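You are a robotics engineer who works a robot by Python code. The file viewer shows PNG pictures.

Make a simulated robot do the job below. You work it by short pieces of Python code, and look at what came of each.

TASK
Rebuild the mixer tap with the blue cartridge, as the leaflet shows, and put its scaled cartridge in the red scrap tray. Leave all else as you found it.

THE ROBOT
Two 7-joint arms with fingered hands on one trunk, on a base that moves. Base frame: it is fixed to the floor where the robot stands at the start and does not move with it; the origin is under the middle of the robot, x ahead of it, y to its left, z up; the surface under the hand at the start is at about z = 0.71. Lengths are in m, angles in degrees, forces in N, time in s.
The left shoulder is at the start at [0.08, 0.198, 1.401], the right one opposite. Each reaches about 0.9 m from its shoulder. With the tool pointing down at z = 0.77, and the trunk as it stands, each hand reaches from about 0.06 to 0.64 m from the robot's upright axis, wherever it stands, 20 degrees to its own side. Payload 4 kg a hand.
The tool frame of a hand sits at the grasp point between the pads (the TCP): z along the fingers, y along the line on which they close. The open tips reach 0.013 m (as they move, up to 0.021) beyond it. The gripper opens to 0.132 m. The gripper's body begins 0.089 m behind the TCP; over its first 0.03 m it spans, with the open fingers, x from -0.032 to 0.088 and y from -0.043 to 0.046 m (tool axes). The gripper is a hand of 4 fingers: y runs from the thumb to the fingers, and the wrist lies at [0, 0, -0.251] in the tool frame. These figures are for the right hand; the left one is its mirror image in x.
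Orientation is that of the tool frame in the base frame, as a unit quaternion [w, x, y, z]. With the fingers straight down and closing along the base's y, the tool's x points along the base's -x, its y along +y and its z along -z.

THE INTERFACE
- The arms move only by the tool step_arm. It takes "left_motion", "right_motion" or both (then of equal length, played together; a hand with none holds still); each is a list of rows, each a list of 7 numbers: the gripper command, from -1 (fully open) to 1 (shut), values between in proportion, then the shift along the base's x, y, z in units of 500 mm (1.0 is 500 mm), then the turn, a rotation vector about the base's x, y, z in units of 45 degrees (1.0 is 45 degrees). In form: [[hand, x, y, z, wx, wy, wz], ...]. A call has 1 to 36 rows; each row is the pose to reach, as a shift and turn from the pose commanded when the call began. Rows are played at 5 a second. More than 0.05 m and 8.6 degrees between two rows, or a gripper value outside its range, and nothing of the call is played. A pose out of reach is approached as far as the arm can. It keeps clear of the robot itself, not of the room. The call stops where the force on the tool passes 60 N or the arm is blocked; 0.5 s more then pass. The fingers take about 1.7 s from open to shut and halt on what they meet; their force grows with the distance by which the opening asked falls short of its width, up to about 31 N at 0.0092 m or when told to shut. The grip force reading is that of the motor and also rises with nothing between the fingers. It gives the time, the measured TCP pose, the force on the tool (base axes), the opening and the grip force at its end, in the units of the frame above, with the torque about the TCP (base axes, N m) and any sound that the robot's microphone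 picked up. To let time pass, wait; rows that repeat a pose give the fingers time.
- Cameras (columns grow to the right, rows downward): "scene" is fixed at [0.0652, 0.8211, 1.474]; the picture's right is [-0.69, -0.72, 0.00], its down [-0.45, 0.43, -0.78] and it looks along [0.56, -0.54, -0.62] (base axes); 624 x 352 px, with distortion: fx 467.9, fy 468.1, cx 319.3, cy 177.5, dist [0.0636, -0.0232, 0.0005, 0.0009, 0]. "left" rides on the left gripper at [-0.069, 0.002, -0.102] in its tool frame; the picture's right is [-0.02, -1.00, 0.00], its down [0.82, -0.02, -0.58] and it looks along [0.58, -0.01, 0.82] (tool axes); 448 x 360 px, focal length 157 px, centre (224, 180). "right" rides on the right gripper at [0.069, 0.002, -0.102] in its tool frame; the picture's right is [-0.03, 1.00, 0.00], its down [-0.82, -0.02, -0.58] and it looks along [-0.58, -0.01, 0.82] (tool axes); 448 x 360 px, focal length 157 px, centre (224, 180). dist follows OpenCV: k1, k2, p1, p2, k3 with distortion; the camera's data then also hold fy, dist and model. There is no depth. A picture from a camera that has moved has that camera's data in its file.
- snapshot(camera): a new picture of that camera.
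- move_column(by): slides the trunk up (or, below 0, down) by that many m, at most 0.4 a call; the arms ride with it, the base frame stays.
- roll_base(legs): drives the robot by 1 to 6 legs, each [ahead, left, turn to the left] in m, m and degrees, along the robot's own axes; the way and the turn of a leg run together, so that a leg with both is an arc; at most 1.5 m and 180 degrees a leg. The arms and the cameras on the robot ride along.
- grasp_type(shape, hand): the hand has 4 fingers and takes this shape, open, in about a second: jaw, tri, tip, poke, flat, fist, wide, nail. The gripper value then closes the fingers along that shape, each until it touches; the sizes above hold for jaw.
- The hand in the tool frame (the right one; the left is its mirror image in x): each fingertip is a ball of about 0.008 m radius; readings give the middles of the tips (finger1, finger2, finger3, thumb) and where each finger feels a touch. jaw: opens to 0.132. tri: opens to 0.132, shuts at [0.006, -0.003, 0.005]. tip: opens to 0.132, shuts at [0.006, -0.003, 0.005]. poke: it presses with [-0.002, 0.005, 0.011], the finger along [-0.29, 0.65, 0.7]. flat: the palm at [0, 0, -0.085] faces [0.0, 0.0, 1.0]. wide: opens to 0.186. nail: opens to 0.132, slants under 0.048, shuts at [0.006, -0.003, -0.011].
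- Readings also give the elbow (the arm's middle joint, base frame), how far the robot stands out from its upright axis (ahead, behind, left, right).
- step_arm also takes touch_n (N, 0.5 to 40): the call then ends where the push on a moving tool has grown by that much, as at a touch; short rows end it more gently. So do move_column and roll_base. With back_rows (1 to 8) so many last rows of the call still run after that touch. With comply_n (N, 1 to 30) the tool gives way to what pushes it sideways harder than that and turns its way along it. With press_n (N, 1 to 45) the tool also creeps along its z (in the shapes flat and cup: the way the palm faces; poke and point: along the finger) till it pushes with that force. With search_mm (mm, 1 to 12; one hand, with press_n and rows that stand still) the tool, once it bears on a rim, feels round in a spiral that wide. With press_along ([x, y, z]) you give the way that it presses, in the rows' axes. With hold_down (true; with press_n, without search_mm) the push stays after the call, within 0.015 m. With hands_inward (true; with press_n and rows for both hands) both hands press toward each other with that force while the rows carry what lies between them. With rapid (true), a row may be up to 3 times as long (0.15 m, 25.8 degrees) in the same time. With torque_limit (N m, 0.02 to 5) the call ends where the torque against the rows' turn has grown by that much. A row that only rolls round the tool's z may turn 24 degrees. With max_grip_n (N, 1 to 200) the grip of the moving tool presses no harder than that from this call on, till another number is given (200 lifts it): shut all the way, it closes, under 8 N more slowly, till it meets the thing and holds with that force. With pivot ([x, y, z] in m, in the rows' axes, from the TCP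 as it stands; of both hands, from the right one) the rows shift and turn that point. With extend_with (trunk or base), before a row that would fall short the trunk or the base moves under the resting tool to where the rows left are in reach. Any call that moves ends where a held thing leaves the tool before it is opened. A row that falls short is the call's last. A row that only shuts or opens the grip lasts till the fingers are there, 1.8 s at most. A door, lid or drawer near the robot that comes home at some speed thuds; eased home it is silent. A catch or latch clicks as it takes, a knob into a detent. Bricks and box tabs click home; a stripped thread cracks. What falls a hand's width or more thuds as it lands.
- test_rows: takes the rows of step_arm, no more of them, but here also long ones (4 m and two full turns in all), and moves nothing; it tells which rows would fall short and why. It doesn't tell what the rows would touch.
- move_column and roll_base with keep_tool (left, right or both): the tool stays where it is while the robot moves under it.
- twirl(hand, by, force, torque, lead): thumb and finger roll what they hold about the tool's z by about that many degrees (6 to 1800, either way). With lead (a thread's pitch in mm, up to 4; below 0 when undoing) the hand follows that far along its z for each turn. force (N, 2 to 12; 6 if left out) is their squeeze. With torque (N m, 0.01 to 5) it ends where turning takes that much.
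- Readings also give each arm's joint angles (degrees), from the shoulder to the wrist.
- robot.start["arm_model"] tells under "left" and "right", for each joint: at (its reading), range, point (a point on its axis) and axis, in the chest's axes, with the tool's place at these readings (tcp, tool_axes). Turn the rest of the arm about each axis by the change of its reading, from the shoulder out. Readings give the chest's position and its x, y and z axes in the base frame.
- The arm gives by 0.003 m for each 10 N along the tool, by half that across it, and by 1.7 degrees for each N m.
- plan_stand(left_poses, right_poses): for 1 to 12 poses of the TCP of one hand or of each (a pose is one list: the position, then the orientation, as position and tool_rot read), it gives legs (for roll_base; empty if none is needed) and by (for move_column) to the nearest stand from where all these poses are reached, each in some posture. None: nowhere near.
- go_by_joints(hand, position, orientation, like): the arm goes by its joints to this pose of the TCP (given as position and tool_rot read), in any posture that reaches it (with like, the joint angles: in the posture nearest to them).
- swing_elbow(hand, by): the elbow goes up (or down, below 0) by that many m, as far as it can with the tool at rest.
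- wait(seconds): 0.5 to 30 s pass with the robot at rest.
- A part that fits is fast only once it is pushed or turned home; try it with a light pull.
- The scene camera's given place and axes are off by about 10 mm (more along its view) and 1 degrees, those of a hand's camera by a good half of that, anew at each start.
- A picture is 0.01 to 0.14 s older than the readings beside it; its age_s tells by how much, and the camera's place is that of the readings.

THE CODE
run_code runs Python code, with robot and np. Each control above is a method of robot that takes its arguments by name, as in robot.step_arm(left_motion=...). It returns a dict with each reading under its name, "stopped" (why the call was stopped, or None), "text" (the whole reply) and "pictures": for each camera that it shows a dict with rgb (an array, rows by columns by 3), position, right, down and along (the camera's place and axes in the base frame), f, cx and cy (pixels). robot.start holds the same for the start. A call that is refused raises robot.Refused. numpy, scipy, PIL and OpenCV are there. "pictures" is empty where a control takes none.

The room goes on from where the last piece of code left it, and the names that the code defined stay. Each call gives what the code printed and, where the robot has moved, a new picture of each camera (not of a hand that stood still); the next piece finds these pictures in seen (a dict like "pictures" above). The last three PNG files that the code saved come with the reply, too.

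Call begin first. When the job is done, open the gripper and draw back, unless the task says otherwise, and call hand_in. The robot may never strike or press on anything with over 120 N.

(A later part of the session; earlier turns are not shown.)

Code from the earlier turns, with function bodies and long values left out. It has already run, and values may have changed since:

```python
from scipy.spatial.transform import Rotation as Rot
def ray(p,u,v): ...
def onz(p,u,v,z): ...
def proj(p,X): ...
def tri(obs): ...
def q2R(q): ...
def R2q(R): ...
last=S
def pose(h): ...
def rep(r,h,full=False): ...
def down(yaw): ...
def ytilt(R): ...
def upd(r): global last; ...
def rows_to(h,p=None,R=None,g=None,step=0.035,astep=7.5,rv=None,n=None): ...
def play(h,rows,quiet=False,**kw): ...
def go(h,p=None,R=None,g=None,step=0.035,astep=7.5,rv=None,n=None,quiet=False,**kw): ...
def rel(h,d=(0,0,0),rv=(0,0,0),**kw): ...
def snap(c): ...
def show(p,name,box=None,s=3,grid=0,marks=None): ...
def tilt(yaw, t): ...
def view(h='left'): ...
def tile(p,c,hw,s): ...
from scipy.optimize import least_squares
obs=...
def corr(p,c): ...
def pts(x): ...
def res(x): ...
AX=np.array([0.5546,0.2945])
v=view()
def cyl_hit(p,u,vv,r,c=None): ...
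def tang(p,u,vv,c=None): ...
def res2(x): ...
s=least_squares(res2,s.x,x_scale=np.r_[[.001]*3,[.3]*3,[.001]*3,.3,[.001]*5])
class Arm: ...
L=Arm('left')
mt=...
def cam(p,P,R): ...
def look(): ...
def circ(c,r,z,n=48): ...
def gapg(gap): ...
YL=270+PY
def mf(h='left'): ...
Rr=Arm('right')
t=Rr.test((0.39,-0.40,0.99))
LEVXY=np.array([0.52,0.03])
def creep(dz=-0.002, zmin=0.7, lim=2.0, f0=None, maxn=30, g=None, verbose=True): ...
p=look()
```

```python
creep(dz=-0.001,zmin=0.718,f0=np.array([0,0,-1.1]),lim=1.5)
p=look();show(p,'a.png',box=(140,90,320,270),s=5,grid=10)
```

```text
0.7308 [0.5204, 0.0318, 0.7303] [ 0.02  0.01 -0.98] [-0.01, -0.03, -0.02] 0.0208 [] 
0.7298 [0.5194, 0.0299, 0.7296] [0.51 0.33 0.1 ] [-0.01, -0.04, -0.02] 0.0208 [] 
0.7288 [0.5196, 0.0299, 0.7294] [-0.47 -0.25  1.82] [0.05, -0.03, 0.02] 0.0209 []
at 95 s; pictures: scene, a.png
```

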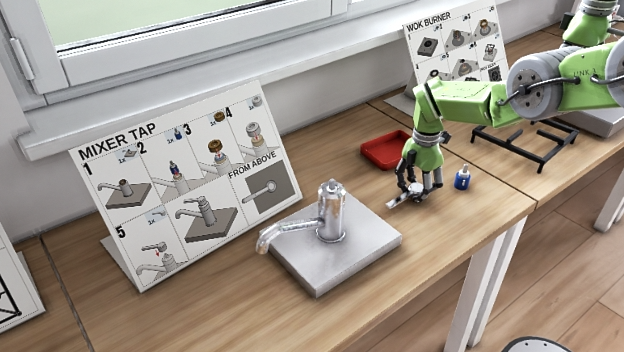

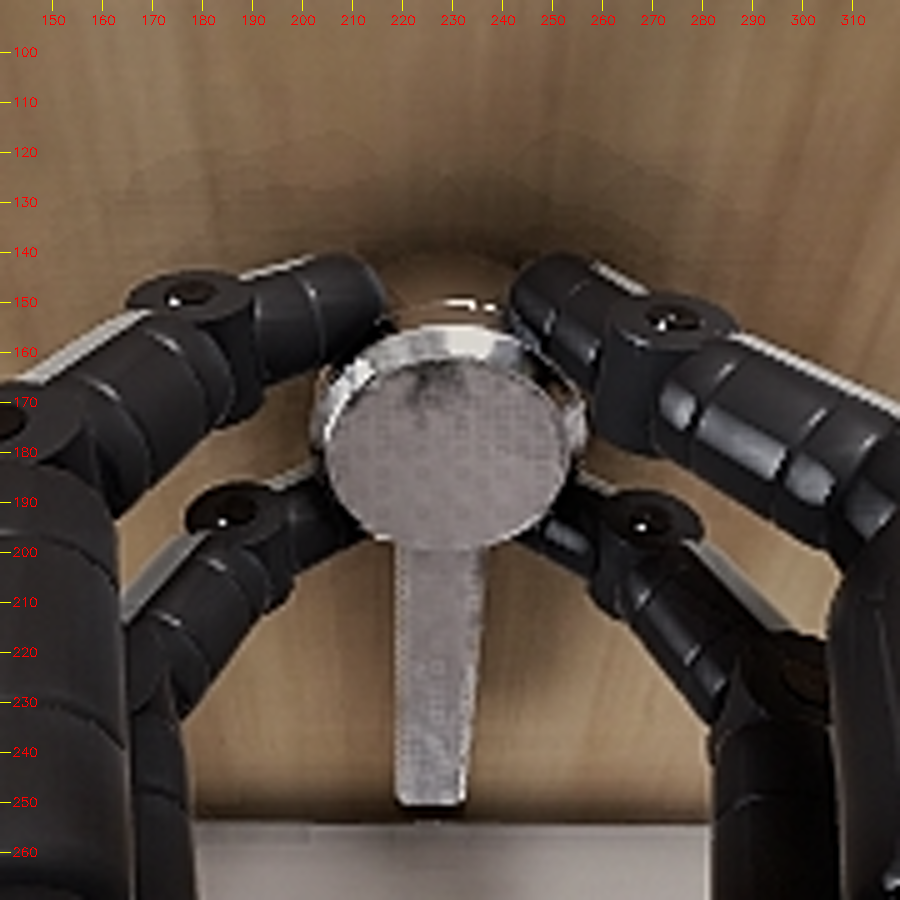

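```python
L.rel((0,0,0.0007),n=1,free=False,quiet=True)
LEV_PARK=(L.P.copy(),L.R);print(LEV_PARK[0])
L.play([[g,0,0,0,0,0,0] for g in (0.7,0.65,0.6,0.55,0.5,0.4,0.3,0.2,0.1,0,0)],free=False)
p=look();show(p,'a.png',box=(140,90,320,270),s=5,grid=10);lev_park_img=p
L.rel((0,0,0.05),n=4,hold=2)
p=look();show(p,'b.png',box=(140,90,320,270),s=5,grid=10)
show(snap('scene'),'c.png',box=(360,130,500,240),s=7,grid=10)
```

```text
[0.5199 0.0301 0.7295]
t 99.4 stop None pos [0.5192, 0.0296, 0.7271] yaw/tilt [-95.7   0.1  -0.1] F [0.1, -0.9, 0.8] T [0.02, 0.02, 0.01] gap 0.065 gf 0.0
   | left joints allow a turn about the tool's z of: [210.0, -130.0]
   | stops so far: 1
t 100.7 stop None pos [0.5201, 0.0304, 0.7801] yaw/tilt [-95.7   0.1  -0.1] F [0.2, 1.1, -0.4] T [0.0, 0.01, 0.0] gap 0.0651 gf 0.1
   | left joints allow a turn about the tool's z of: [210.0, -130.0]
   | stops so far: 1
at 101 s; pictures: scene, left, a.png, b.png, c.png
```

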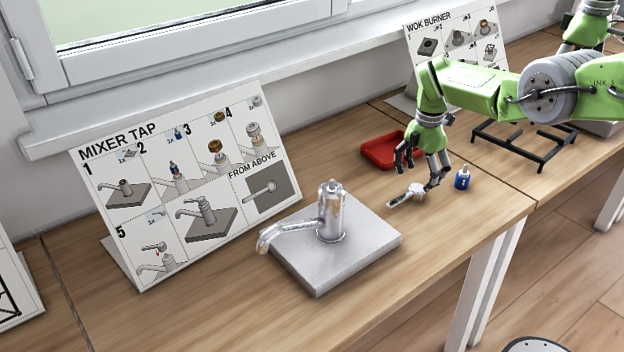

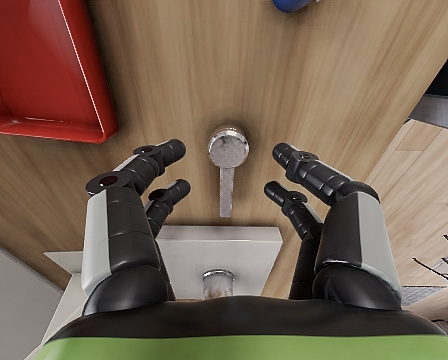

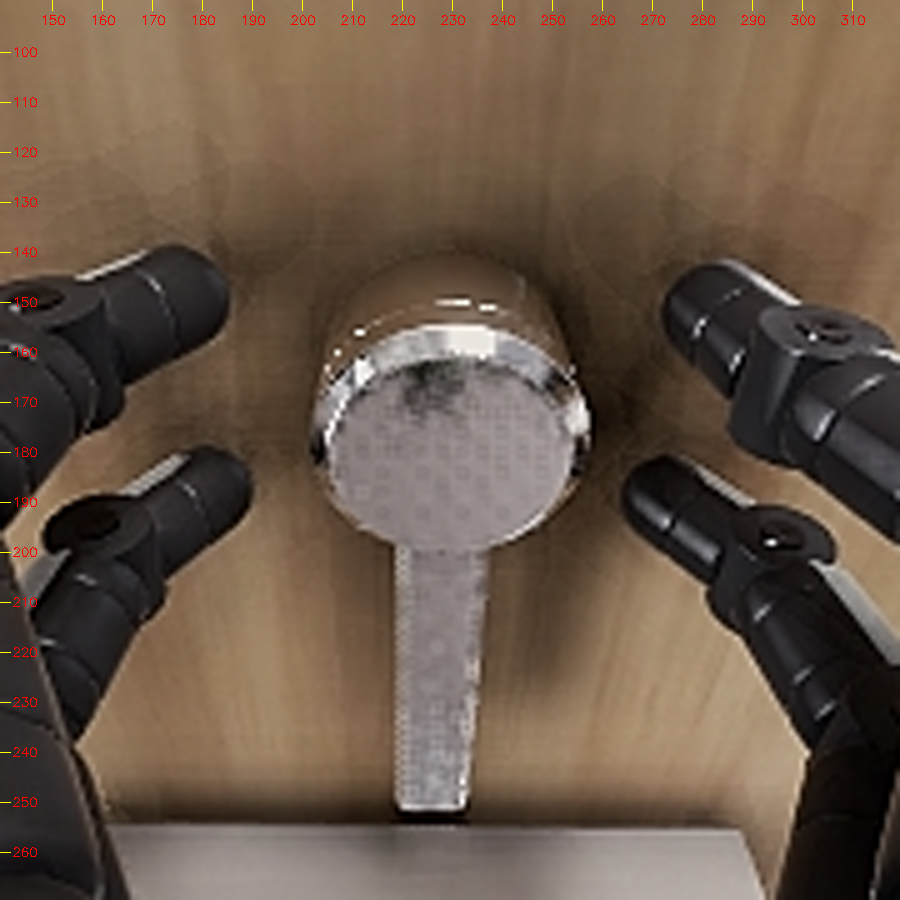

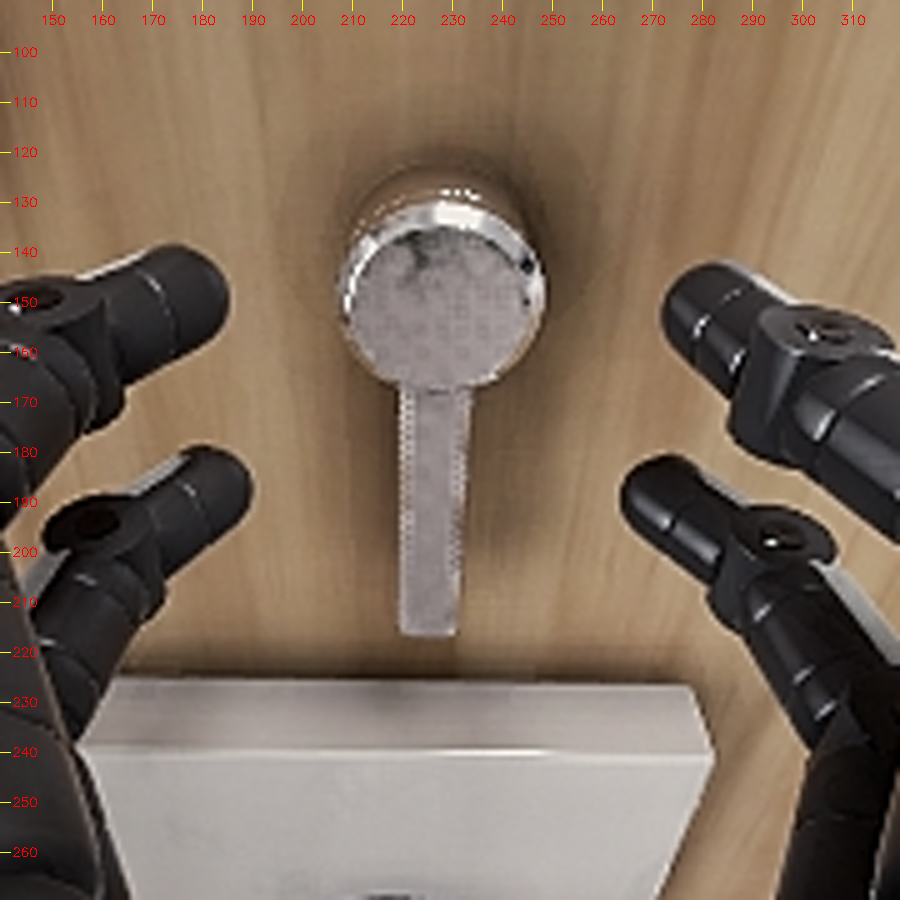

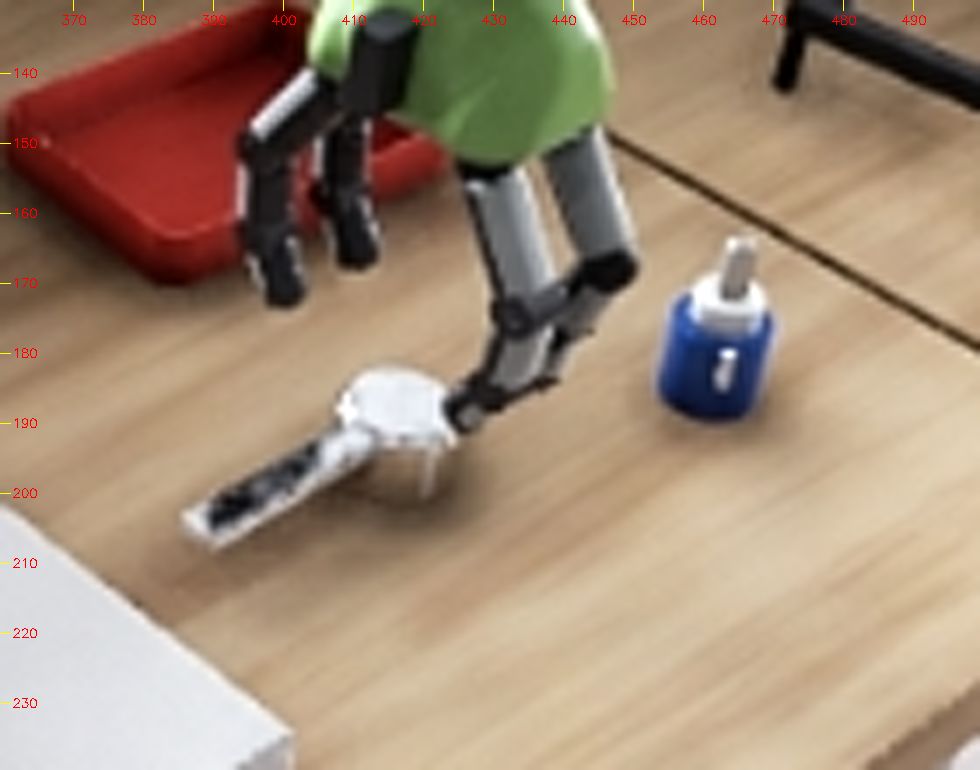

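```python
pk1=p
CAPXY=np.array([0.42,0.115])
L.go((*CAPXY,0.785),quiet=True)
L.go((*CAPXY,0.732),step=0.02,hold=2,quiet=True);f0=np.array(mf());print(f0)
creep(dz=-0.0015,zmin=0.708,f0=f0,lim=1.5)
print(last['left_fingertips'],last.get('left_touch'))
pt=look()
L.rel((0,0,0.03),n=3,quiet=True)
L.go((0.46,0.16,0.93),quiet=True)
L.go((*AX,0.93),down(YL),hold=2,quiet=True)
L.go((*AX,0.90),down(YL),hold=2);L.st()
p=look();show(p,'a.png',box=(170,100,290,220),s=8,grid=10,marks=[proj(p,X) for X in circ(AX,0.0268,0.855)]);st1=p
```

```text
[ 0.23 -0.29 -0.59]
0.7303 [0.4202, 0.1147, 0.7292] [-0.07  0.18 -0.57] [0.02, 0.04, 0.0] 0.0653 [] 
0.7288 [0.4214, 0.1143, 0.729] [0.52 0.05 0.08] [0.02, 0.04, 0.01] 0.0653 [] 
0.7273 [0.4203, 0.1147, 0.7272] [-0.36 -0.16  0.24] [0.03, 0.0, 0.02] 0.0653 [] 
0.7258 [0.4199, 0.1148, 0.726] [ 0.18  0.12 -0.01] [-0.03, 0.0, -0.01] 0.0653 [] 
0.7243 [0.421, 0.1141, 0.7239] [0.21 0.24 0.71] [-0.03, -0.04, 0.02] 0.0653 [] 
0.7228 [0.4213, 0.1141, 0.7238] [-0.5 -0.7  3.6] [0.02, -0.01, 0.0] 0.0653 [] 
[[-0.018, 0.0406, 0.0051], [0.0184, 0.0409, 0.0051], [0.0183, -0.0409, 0.0053], [-0.0186, -0.0413, 0.0049]] [[-0.0176, 0.042, 0.0143], [0.0183, 0.0416, 0.0139], [0.0174, -0.0415, 0.0148], None]
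t 112.8 stop None pos [0.555, 0.2939, 0.8995] yaw/tilt [-95.7  -0.2  -0.2] F [0.1, 0.1, -0.6] T [0.01, -0.01, 0.01] gap 0.0654 gf 0.0
   | left joints allow a turn about the tool's z of: [200.0, -150.0]
   | stops so far: 1
est [0.5546 0.2944 0.8999] [-95.7   -0.02  -0.02] n 8
at 113 s; pictures: scene, left, a.png
```

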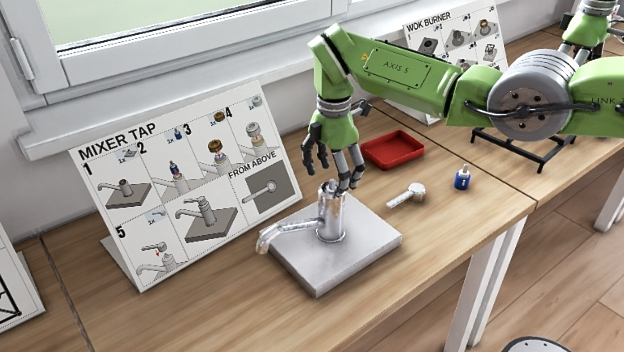

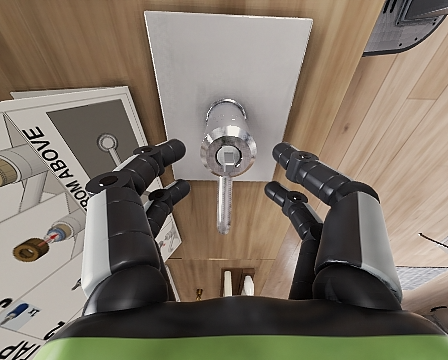

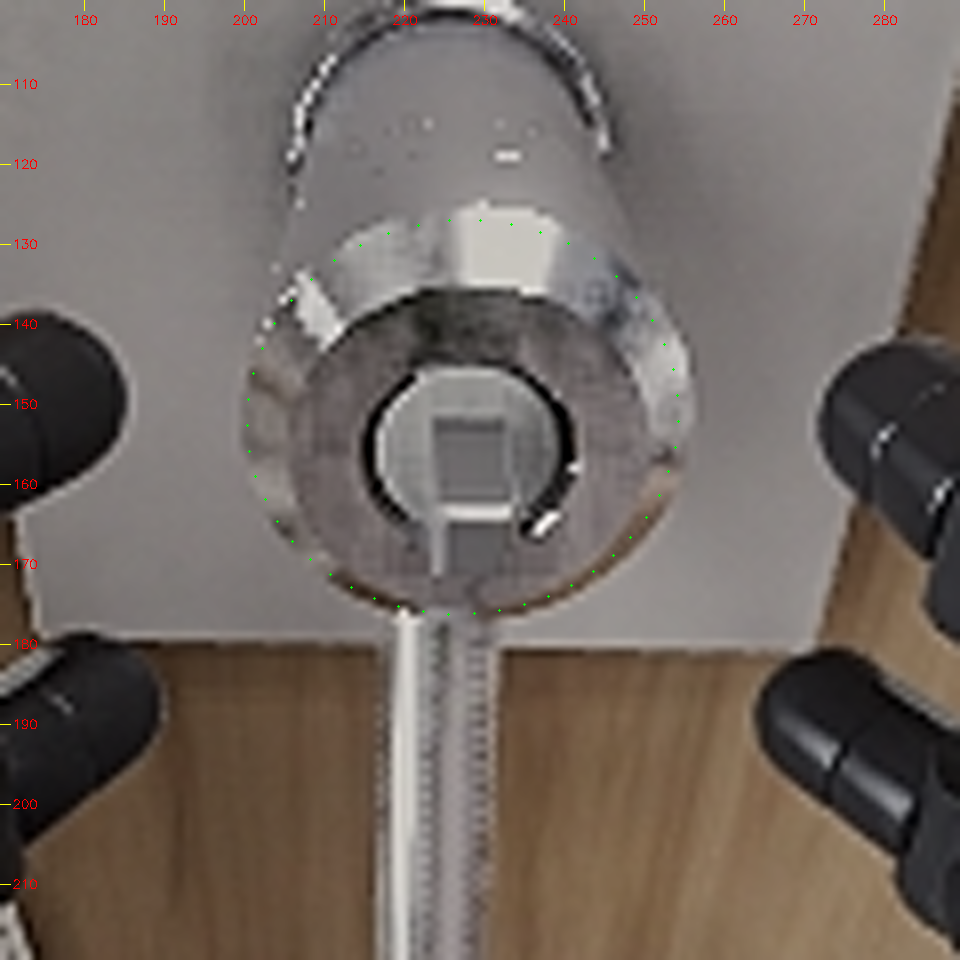

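```python
P=pts(s.x)
def zat(p,u,v,xy):
    o,d=ray(p,u,v);t=((np.array(xy[:2])-o[:2])@d[:2])/(d[:2]@d[:2]);return o+t*d
print('A bottom',zat(pk1,278,227,P['A']),'A top',zat(pk1,282,240.5,P['A']),'D top',zat(pk1,155,239,P['D']),P['A'],P['D'])
print(tri([(lev_park_img,229.5,180.5),(pk1,227.7,150.5)]))
print(tri([(lev_park_img,226,251.7),(pk1,225,216.5)]))
print(cyl_hit(lev_park_img,229,140,0.02,LEVXY),cyl_hit(pk1,228,122,0.02,LEVXY))
show(pk1,'a.png',box=(140,100,300,260),s=7,grid=10,marks=[proj(pk1,X) for X in circ(LEVXY,0.02,0.71)+circ(LEVXY,0.018,0.738)+[P['A'],P['D'],P['A']*[1,1,0]+[0,0,.71],P['D']*[1,1,0]+[0,0,.71]]])
```

```text
A bottom [0.4425 0.1843 0.7089] A top [0.4436 0.1846 0.734 ] D top [0.6394 0.1668 0.7319] [0.4437 0.1847 0.7328] [0.6426 0.1649 0.7328]
(array([0.5195, 0.0257, 0.736 ]), [array([ 0.2, -0. ]), array([-0.1,  0. ])])
(array([0.5283, 0.1236, 0.733 ]), [array([-0.1,  0. ]), array([ 0.1, -0. ])])
[0.5177 0.0101 0.6989] [0.5169 0.0102 0.6943]
at 113 s; pictures: a.png
```

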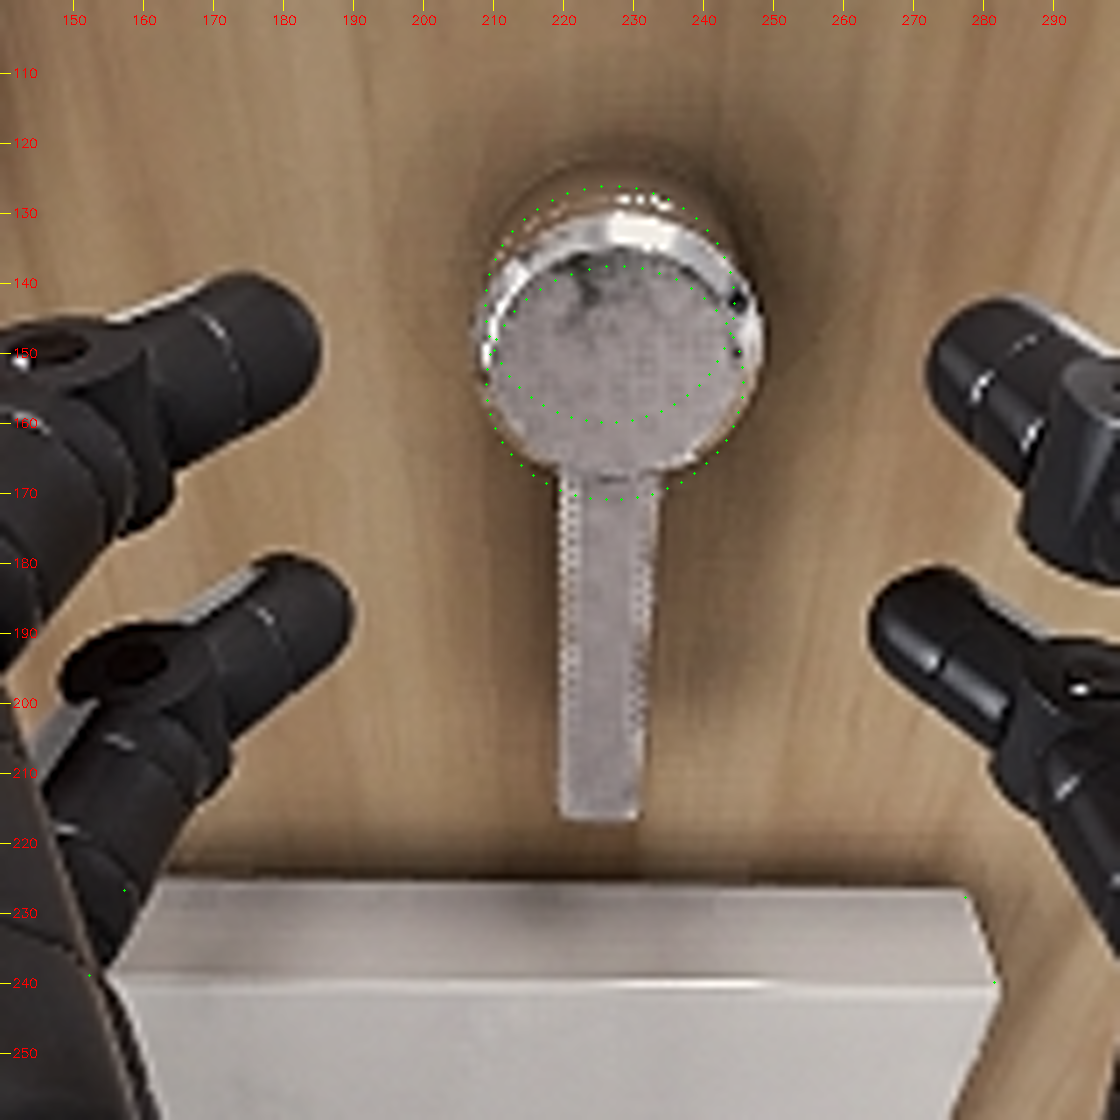

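```python
def rawcam(P,R,p):
    q=dict(p);q['position']=P+R.apply(mt[0]);q['right'],q['down'],q['along']=R.apply(mt[1:]);return q
I=Rot.identity()
tipcam=rawcam(np.zeros(3),I,pk1)
tipobs=[((-.018,.041,.005),(174.2,149.5)),((-.018,-.041,.005),(283.1,152.7)),((.018,.041,.005),(180.2,187.8)),((.018,-.041,.005),(273.2,189.8))]
obs2=list(obs)+[(rawcam(st1['tcp'],st1['R'],st1),dict(A=(312.5,18.5),D=(144.5,10.5),B=(270.8,181),C=(174,179.5))),
   (rawcam(pk1['tcp'],pk1['R'],pk1),dict(A=(282,240.5),D=(155,239),Ab=(277.7,226.8),LH=(227.7,150.5))),
   (rawcam(lev_park_img['tcp'],lev_park_img['R'],lev_park_img),dict(LH=(229.5,180.5)))]
NO=len(obs2)
def res3(x,usetips=1.0,freef=False):
    P=pts(x);P['Ab']=P['A']*[1,1,0]+[0,0,0.71];P['LH']=x[15:18];r=[]
    df=x[18]
    for i,(p,c) in enumerate(obs2):
        e=x[19+6*i:25+6*i]
        q=corr(p,x[:6]+e);q['f']=157.3+df
        for k,uv in c.items(): r+=list((proj(q,P[k])-uv)/0.5)
    q=corr(tipcam,x[:6]);q['f']=157.3+df
    for X,uv in tipobs: r+=list((proj(q,X)-uv)/0.7*usetips)
    for i in range(NO):
        e=x[19+6*i:25+6*i];r+=list(e[:3]/0.0006)+list(e[3:]/0.12)
    r+=list(x[:3]/0.005)+list(x[3:6]/0.7)+[(x[10]-0.2)/0.002,(x[11]-0.24)/0.002,(x[6]-x[12])/0.0005,(x[7]-x[13])/0.0005,df/(3 if freef else 0.01)]
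    r+=list((x[15:17]-LEVXY)/0.001*usetips)
    return np.array(r)
x0=np.r_[s.x,0.52,0.03,0.738,0,np.zeros(6*NO)]
for ut,ff in ((0,False),(1,False),(1,True)):
    s3=least_squares(res3,x0,x_scale='jac',args=(ut,ff));print(ut,ff,round(s3.cost,1),s3.x[:19]);
    n=sum(2*len(c) for p,c in obs2);print(np.round(s3.fun[n:n+8]*0.7,1))
```

```text
0 False 31.2 [-0.0042 -0.0024  0.0017 -0.3719  0.2767  0.3929  0.5546  0.2941  0.7353
 -6.0143  0.1978  0.239   0.5541  0.2946  0.8923  0.5194  0.0267  0.7362
  0.0001]
[-0.  0.  0.  0. -0.  0.  0.  0.]
1 False 42.3 [-0.004   0.0011 -0.0003 -0.112   0.2915  0.312   0.5544  0.2945  0.7382
 -5.965   0.1979  0.2393  0.554   0.2948  0.8973  0.5195  0.0294  0.7363
  0.0002]
[-0.7  0.9  0.7 -0.3  0.   0.8  0.6  0.1]
1 True 40.9 [-0.004   0.0012 -0.0018 -0.0648  0.2809  0.3221  0.5545  0.2944  0.7381
 -5.9849  0.1978  0.2391  0.5541  0.2948  0.8972  0.5195  0.0295  0.7364
  1.2878]
[-0.4  1.   0.4 -0.2  0.2  0.8  0.5  0. ]
at 113 s; pictures: none, as the robot has not moved
```

```python
s3=least_squares(res3,x0,x_scale='jac',args=(1,False));CL=s3.x[:6];AX=np.array([0.5544,0.2946]);PY=-5.9;YL=270+PY
vs=corr(v,CL+s3.x[19+6*7:25+6*7])
for n,uv,r in [('seam1',(226,142),.027),('seam2',(226,157.7),.027),('cap shoulder',(226,180.5),.027),('hub bottom',(226,189),.02),('hub seam',(226,208.5),.02),('hub top',(226,217.3),.019)]: print(n,cyl_hit(vs,*uv,r))
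p=look()
show(p,'a.png',box=(170,100,290,220),s=8,grid=10,marks=[proj(p,X) for X in circ(AX,0.027,0.861)+circ(AX,0.02,0.867)+circ(AX,0.0115,0.867)])
```

```text
seam1 [0.5274 0.2936 0.8204]
seam2 [0.5274 0.2938 0.8377]
cap shoulder [0.5274 0.2941 0.8619]
hub bottom [0.5344 0.2938 0.8698]
hub seam [0.5344 0.294  0.89  ]
hub top [0.5354 0.2941 0.8989]
at 113 s; pictures: a.png
```

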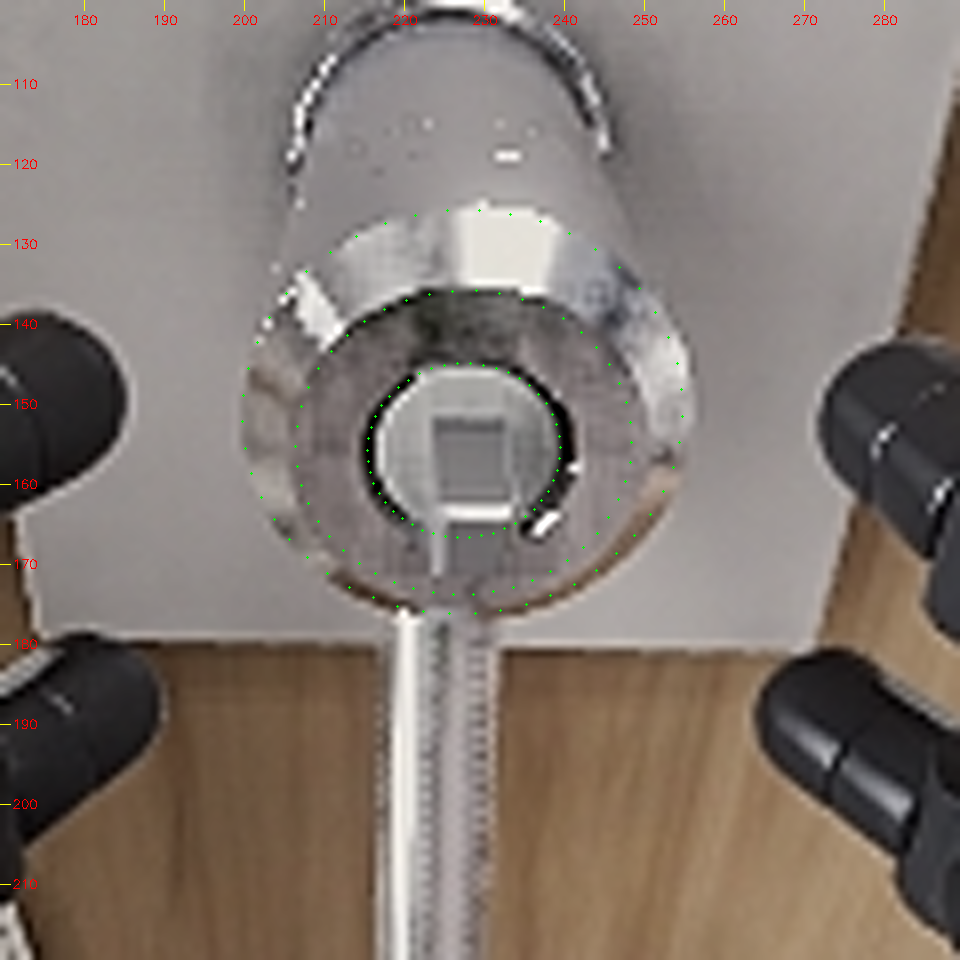

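```python
def touches():
    T=last.get('left_touch');
    if T is None: return None
    T=np.array([t for t in T if t is not None]);return T
L.go((*AX,0.856),down(YL),n=5,hold=2,touch_n=4)
r=L.grip(1.0,max_grip_n=15);r=L.grip(1.0,n=3,quiet=True);print(r['left_fingertips'],mf(),touches().mean(0))
CAP_ON=(L.P.copy(),L.R);print(CAP_ON[0])
p=look();show(p,'a.png',box=(150,90,310,250),s=5,grid=10);cap_img0=p
creep(dz=0.002,lim=6,maxn=4,f0=np.zeros(3))
p=look();show(p,'b.png',box=(150,90,310,250),s=5,grid=10)
```

```text
t 115.1 stop None pos [0.5549, 0.2959, 0.8567] yaw/tilt [-95.7  -0.2  -0.2] F [-0.5, -0.9, 0.2] T [0.0, -0.02, 0.05] gap 0.0654 gf 0.0
   | left joints allow a turn about the tool's z of: [190.0, -160.0]
   | stops so far: 1
t 116.6 stop None pos [0.555, 0.2959, 0.8566] yaw/tilt [-95.7  -0.2  -0.2] F [0.1, -0.9, 0.0] T [0.02, 0.01, -0.01] gap 0.0395 gf 15.1
   | left_touch: [[-0.0141, 0.0224, 0.0046], [0.0145, 0.0218, 0.0058], [0.0149, -0.0219, 0.0057], [-0.0141, -0.0242, 0.0048]]
   | left joints allow a turn about the tool's z of: [190.0, -160.0]
   | stops so far: 1
[[-0.0183, 0.0267, 0.0054], [0.0174, 0.0253, 0.0058], [0.0186, -0.0259, 0.0052], [-0.0196, -0.0269, 0.0048]] [-0.63, 0.14, 0.11] [-0.0001 -0.0006  0.0047]
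[0.5545 0.2948 0.8561]
0.8581 [0.5547, 0.2959, 0.8566] [-0.71  0.91 -3.65] [0.03, -0.01, -0.02] 0.0387 [] 
0.8601 [0.5548, 0.2948, 0.8598] [-0.29  0.52 -0.53] [-0.01, 0.02, -0.02] 0.0387 ['heard: pop'] 
0.8621 [0.554, 0.2947, 0.862] [ 0.56 -0.02 -0.67] [0.02, -0.01, 0.02] 0.0385 [] 
0.8641 [0.5534, 0.2944, 0.8633] [ 0.43 -0.04 -0.23] [0.02, 0.01, 0.0] 0.0386 []
at 122 s; pictures: scene, left, a.png, b.png
```

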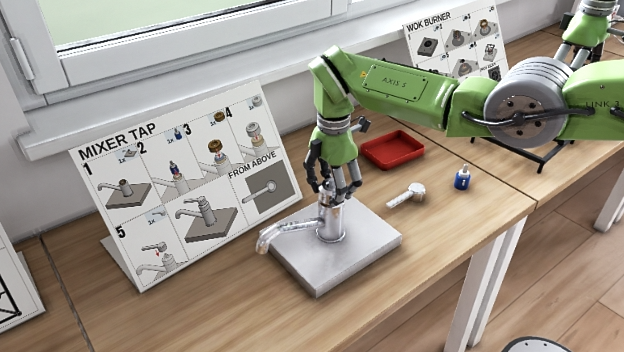

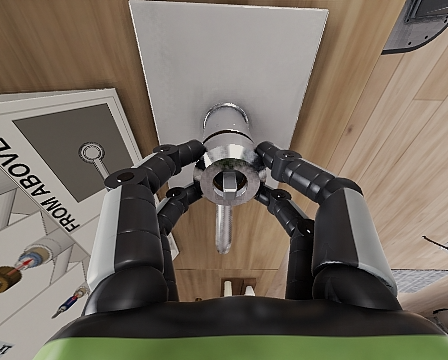

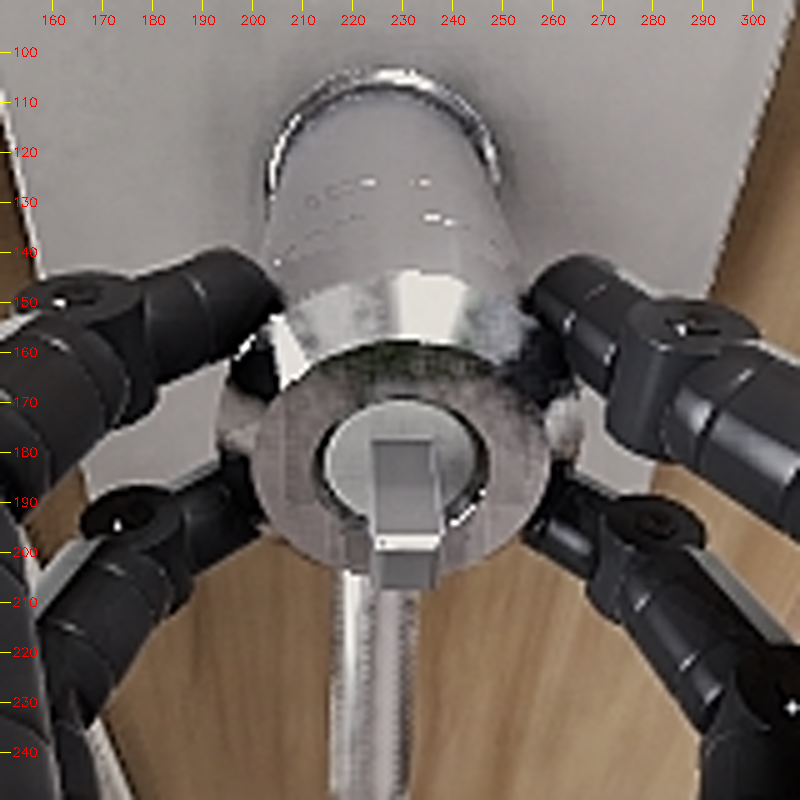

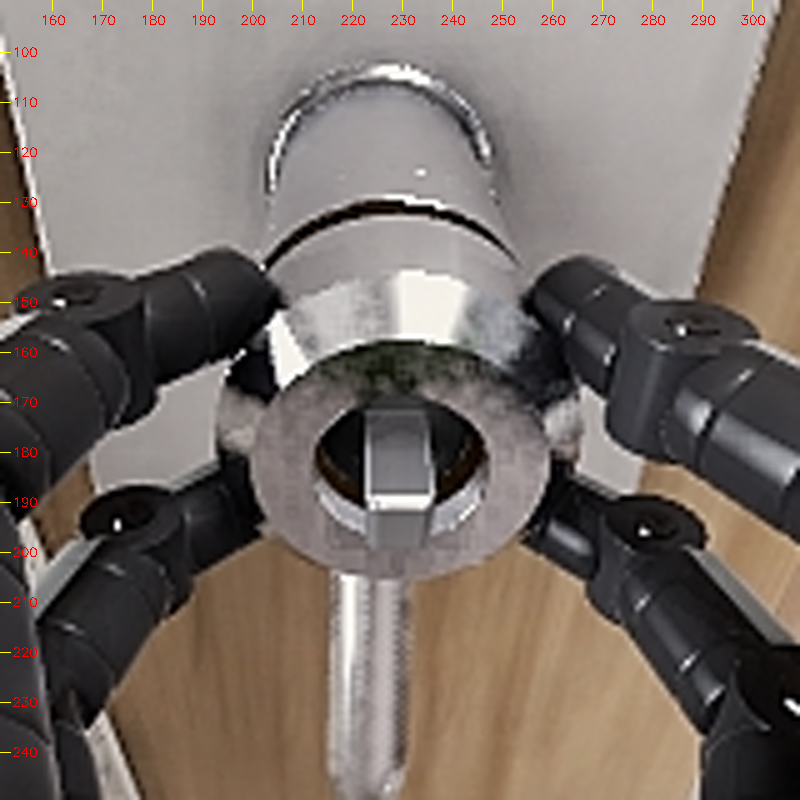

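```python
r=L.rel((0,0,0.025),n=8,free=False,touch_n=4)
if not r['stopped']:
    r=L.go((*AX,0.935),n=8,touch_n=4,hold=2);print(mf())
    p=look();show(p,'a.png',box=(150,90,310,250),s=5,grid=10);cap_img1=p
    show(snap('scene'),'b.png',box=(290,130,380,250),s=8,grid=10)
if not r['stopped']:
    L.go((*CAPXY,0.92),down(YL),step=0.03,quiet=True)
    L.go((*CAPXY,0.76),down(YL),step=0.03,quiet=True)
    L.go((*CAPXY,0.736),down(YL),step=0.008,hold=2,quiet=True);f0=np.array(mf());print(f0)
    creep(dz=-0.001,zmin=0.722,f0=f0,lim=1.3)
    p=look();show(p,'c.png',box=(150,90,310,250),s=5,grid=10)
```

```text
t 123.6 stop None pos [0.5539, 0.2943, 0.8897] yaw/tilt [-95.7  -0.   -0.2] F [0.4, 0.8, 0.0] T [-0.01, 0.01, 0.01] gap 0.0385 gf 14.8
   | left_touch: [[-0.0155, 0.0223, 0.0045], [0.0159, 0.0213, 0.0056], [0.0166, -0.0223, 0.005], [-0.0158, -0.0229, 0.005]]
   | left joints allow a turn about the tool's z of: [200.0, -160.0]
   | stops so far: 1
t 126.3 stop None pos [0.5546, 0.294, 0.9341] yaw/tilt [-95.7  -0.2  -0.2] F [0.3, 0.9, -0.8] T [0.0, -0.03, -0.01] gap 0.0386 gf 14.6
   | left_touch: [[-0.016, 0.0225, 0.0043], [0.0158, 0.0208, 0.0043], [0.0169, -0.0214, 0.0051], [-0.0155, -0.0233, 0.0043]]
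   | left joints allow a turn about the tool's z of: [210.0, -150.0]
   | stops so far: 1
[0.09, 0.11, -0.36]
[ 0.32 -0.01 -0.47]
0.735 [0.4198, 0.1153, 0.735] [ 0.23 -0.03 -0.87] [-0.05, -0.02, 0.01] 0.0386 [] 
0.734 [0.4203, 0.1151, 0.7329] [-0.17  0.25 -0.33] [0.02, 0.01, 0.02] 0.0386 [] 
0.733 [0.4192, 0.1152, 0.7334] [-0.18 -0.22 -0.12] [0.01, 0.02, -0.01] 0.0386 [] 
0.732 [0.42, 0.1142, 0.7323] [-0.08  0.17 -0.37] [-0.01, 0.02, -0.01] 0.0386 [] 
0.731 [0.4192, 0.115, 0.7303] [ 0.11  0.13 -0.09] [0.0, -0.01, -0.01] 0.0386 [] 
0.73 [0.4192, 0.115, 0.7303] [-0.1   0.12 -0.21] [-0.01, 0.0, 0.0] 0.0386 [] 
0.729 [0.4203, 0.1149, 0.729] [ 0.21  0.01 -0.39] [0.02, -0.01, 0.01] 0.0393 [] 
0.728 [0.4193, 0.1148, 0.729] [ 0.13  0.01 -0.03] [-0.01, 0.01, -0.01] 0.0393 [] 
0.727 [0.4196, 0.1142, 0.7267] [-0.21 -0.27 -0.32] [-0.02, -0.04, 0.01] 0.0393 [] 
0.726 [0.4188, 0.1154, 0.7265] [0.77 0.65 1.85] [-0.03, 0.0, 0.03] 0.0393 []
at 144 s; pictures: scene, left, a.png, b.png, c.png
```

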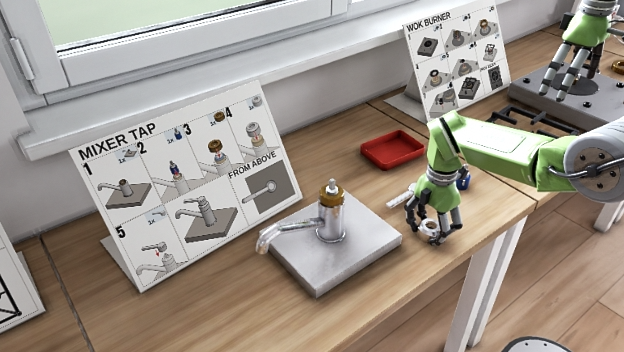

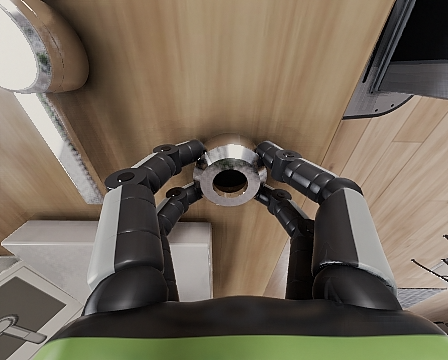

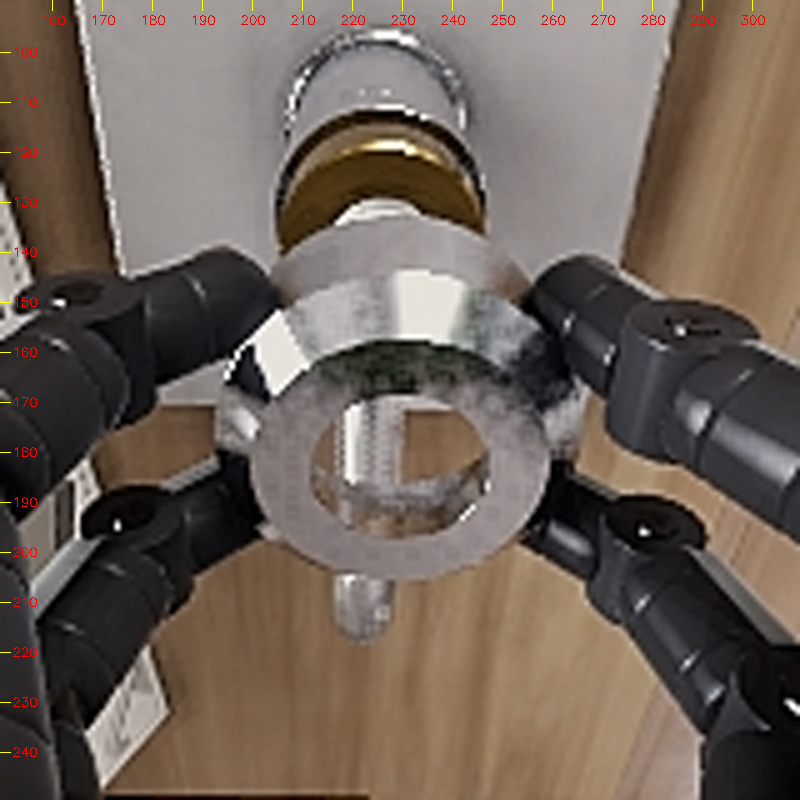

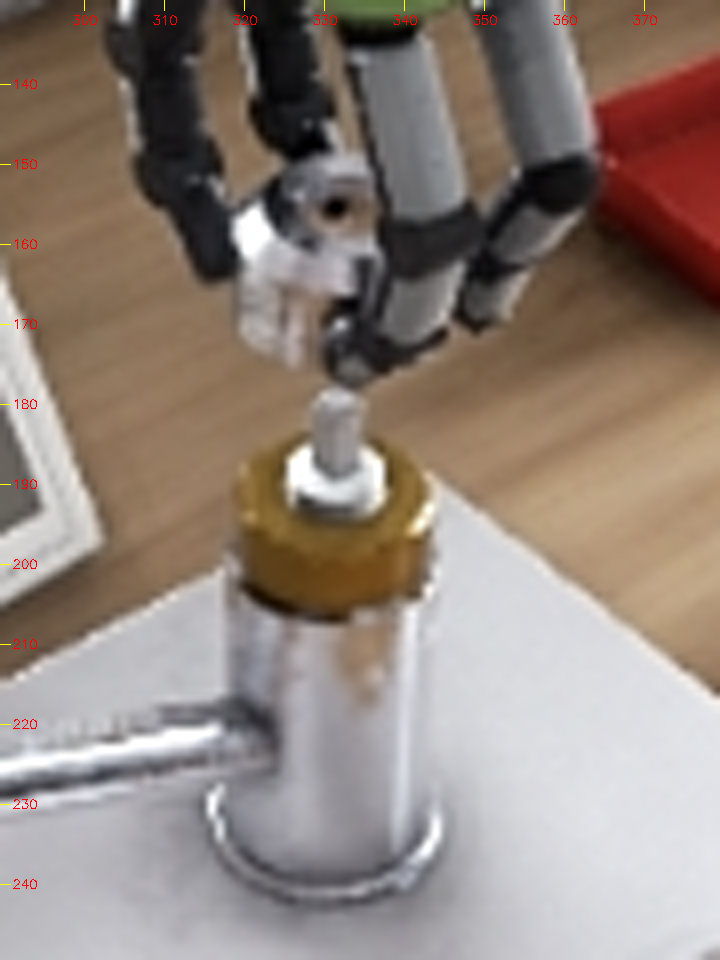

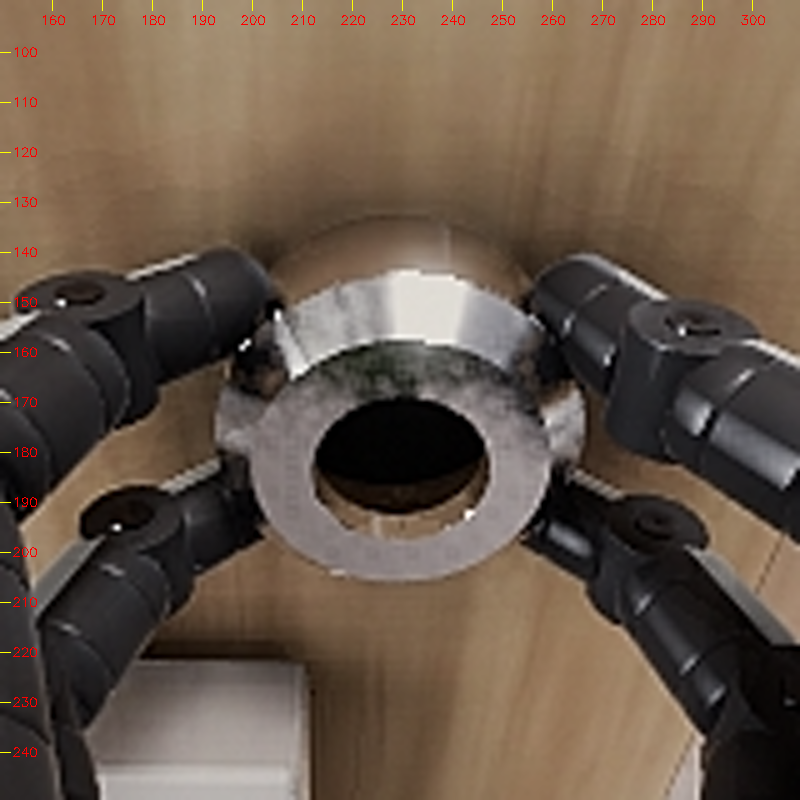

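```python
L.rel((0,0,0.0006),n=1,free=False,quiet=True)
CAP_PARK=(L.P.copy(),L.R);print(CAP_PARK[0])
L.play([[g,0,0,0,0,0,0] for g in (0.42,0.36,0.3,0.2,0.1,0,0)],free=False)
cap_park_img=look();show(cap_park_img,'a.png',box=(150,90,310,250),s=5,grid=10)
L.rel((0,0,0.05),n=4,quiet=True)
L.go((0.46,0.16,0.93),quiet=True)
L.go((*AX,0.93),down(YL),hold=2,quiet=True)
L.go((*AX,0.88),down(YL),hold=2,step=0.015);L.st()
p=look();show(p,'b.png',box=(170,100,290,220),s=8,grid=10,marks=[proj(p,X) for X in circ(AX,0.027,0.839)+circ(AX,0.023,0.858)]);nut_img0=p
```

```text
[0.4199 0.1148 0.7266]
t 146.7 stop None pos [0.4188, 0.1151, 0.7263] yaw/tilt [-95.7  -0.2  -0.1] F [-0.3, -0.4, -0.3] T [0.02, -0.02, 0.02] gap 0.0654 gf 0.2
   | left joints allow a turn about the tool's z of: [210.0, -140.0]
   | stops so far: 1
t 152.6 stop None pos [0.5537, 0.2943, 0.8785] yaw/tilt [-95.7  -0.2  -0.2] F [-0.3, -0.6, 0.4] T [0.0, 0.02, -0.02] gap 0.0655 gf 0.1
   | left joints allow a turn about the tool's z of: [200.0, -160.0]
   | stops so far: 1
est [0.5543 0.2946 0.8798] [-95.87  -0.02  -0.02] n 8
at 153 s; pictures: scene, left, a.png, b.png
```

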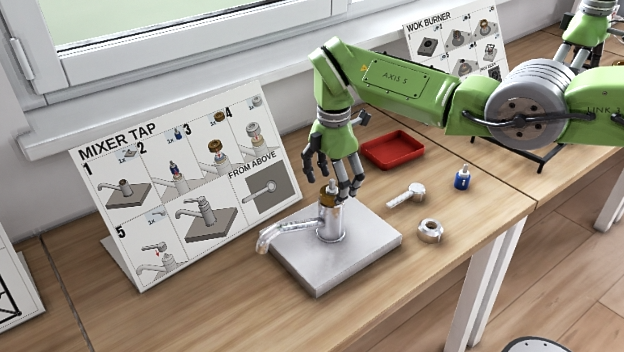

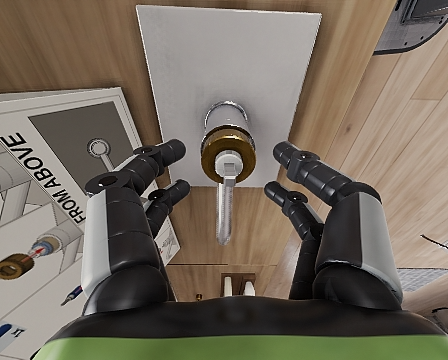

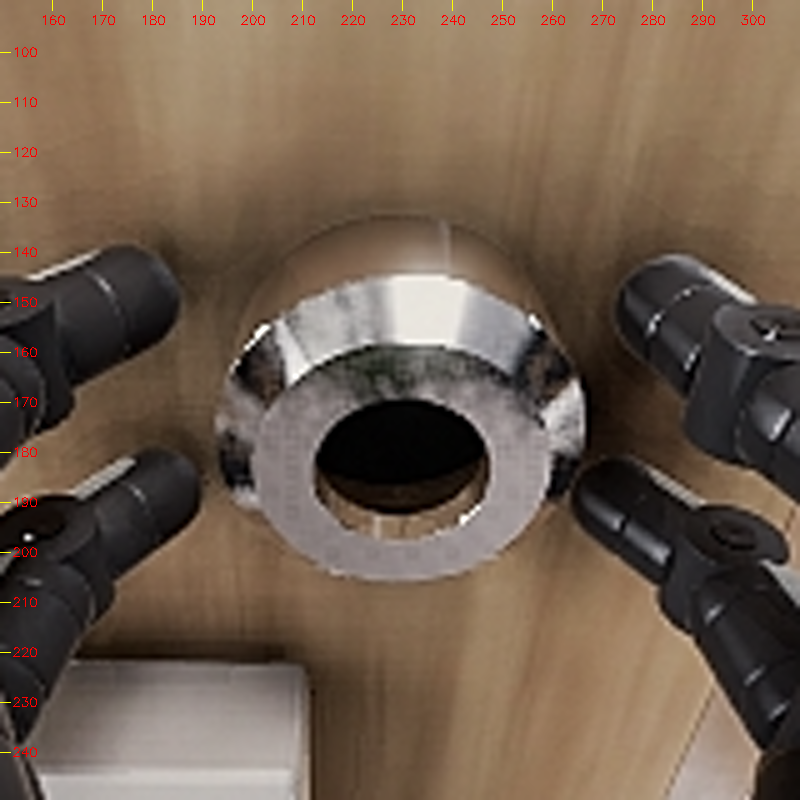

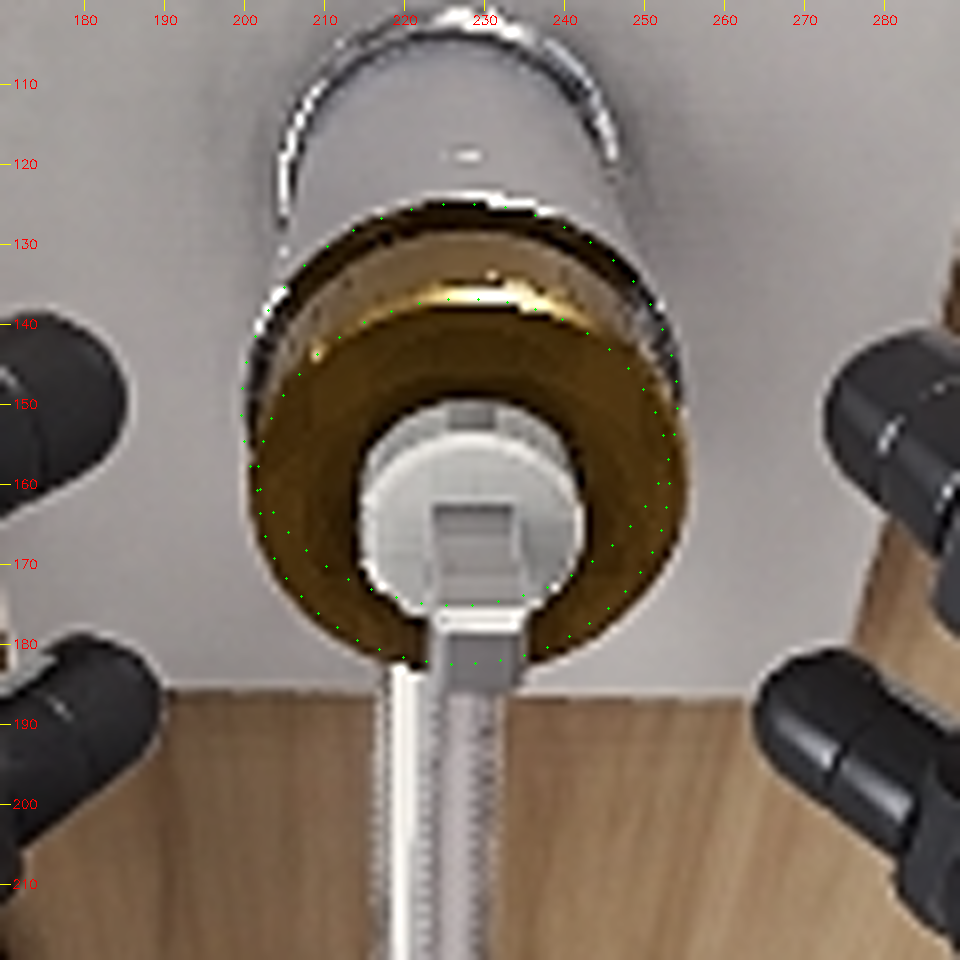

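```python
L.go((*AX,0.856),down(YL),n=3,hold=1,touch_n=4,quiet=True)
r=L.grip(1.0,max_grip_n=25);r=L.grip(1.0,n=3,quiet=True);print(r['left_fingertips'],mf(),touches().mean(0))
NUT_ON=(L.P.copy(),L.R)
p=look();show(p,'a.png',box=(150,90,310,250),s=5,grid=10);nut_img1=p
for i in range(4):
    r=L.go(rv=(0,0,5),n=2,free=False,torque_limit=1.0)
    if r['stopped']: break
p=look();show(p,'b.png',box=(150,90,310,250),s=5,grid=10)
```

```text
t 156.5 stop None pos [0.5543, 0.2939, 0.8546] yaw/tilt [-96.3   0.1   0.2] F [0.1, 0.8, -0.1] T [-0.04, 0.05, -0.09] gap 0.032 gf 25.6
   | left_touch: [[-0.017, 0.0192, 0.0056], [0.0149, 0.0169, 0.0032], [0.0155, -0.019, 0.0035], [-0.0169, -0.019, 0.0033]]
   | left joints allow a turn about the tool's z of: [190.0, -160.0]
   | stops so far: 1
[[-0.0177, 0.023, 0.0045], [0.0174, 0.0196, 0.0047], [0.0174, -0.0222, 0.0035], [-0.0202, -0.022, 0.004]] [0.46, 1.65, -0.41] [-0.0009 -0.0003  0.0042]
t 157.9 stop None pos [0.5542, 0.2964, 0.8543] yaw/tilt [-91.5   0.1   0.1] F [2.3, 2.5, -1.8] T [-0.02, -0.02, -0.15] gap 0.0317 gf 24.8
   | left_touch: [[-0.016, 0.0185, 0.005], [0.015, 0.0174, 0.004], [0.0145, -0.0186, 0.0039], [-0.0172, -0.0186, 0.0044]]
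   | left joints allow a turn about the tool's z of: [200.0, -150.0]
   | stops so far: 1
t 158.7 stop None pos [0.5541, 0.2963, 0.8543] yaw/tilt [-86.2  -0.3   0.2] F [-0.3, 4.0, -1.6] T [0.03, -0.04, -0.07] gap 0.0318 gf 25.4
   | left_touch: [[-0.0167, 0.0194, 0.0046], [0.015, 0.0161, 0.0039], [0.0151, -0.0187, 0.0031], [-0.017, -0.0188, 0.0034]]
   | left joints allow a turn about the tool's z of: [200.0, -150.0]
   | stops so far: 1
t 159.6 stop None pos [0.5539, 0.2963, 0.8543] yaw/tilt [-81.1  -0.2   0.1] F [-0.2, 4.0, -0.6] T [0.04, -0.03, -0.12] gap 0.0318 gf 25.3
   | left_touch: [[-0.0161, 0.0195, 0.0045], [0.0148, 0.0168, 0.0037], [0.0157, -0.0188, 0.0045], [-0.0175, -0.0192, 0.0042]]
   | left joints allow a turn about the tool's z of: [210.0, -140.0]
   | stops so far: 1
t 160.5 stop None pos [0.5548, 0.2959, 0.8557] yaw/tilt [-76.2  -0.2   0.1] F [-0.7, 4.4, -2.6] T [0.02, -0.02, -0.07] gap 0.0318 gf 25.1
   | left_touch: [[-0.0163, 0.0185, 0.0038], [0.0147, 0.0166, 0.004], [0.0154, -0.0192, 0.0042], [-0.0173, -0.0191, 0.0038]]
   | left joints allow a turn about the tool's z of: [210.0, -140.0]
   | stops so far: 1
at 160 s; pictures: scene, left, a.png, b.png
```

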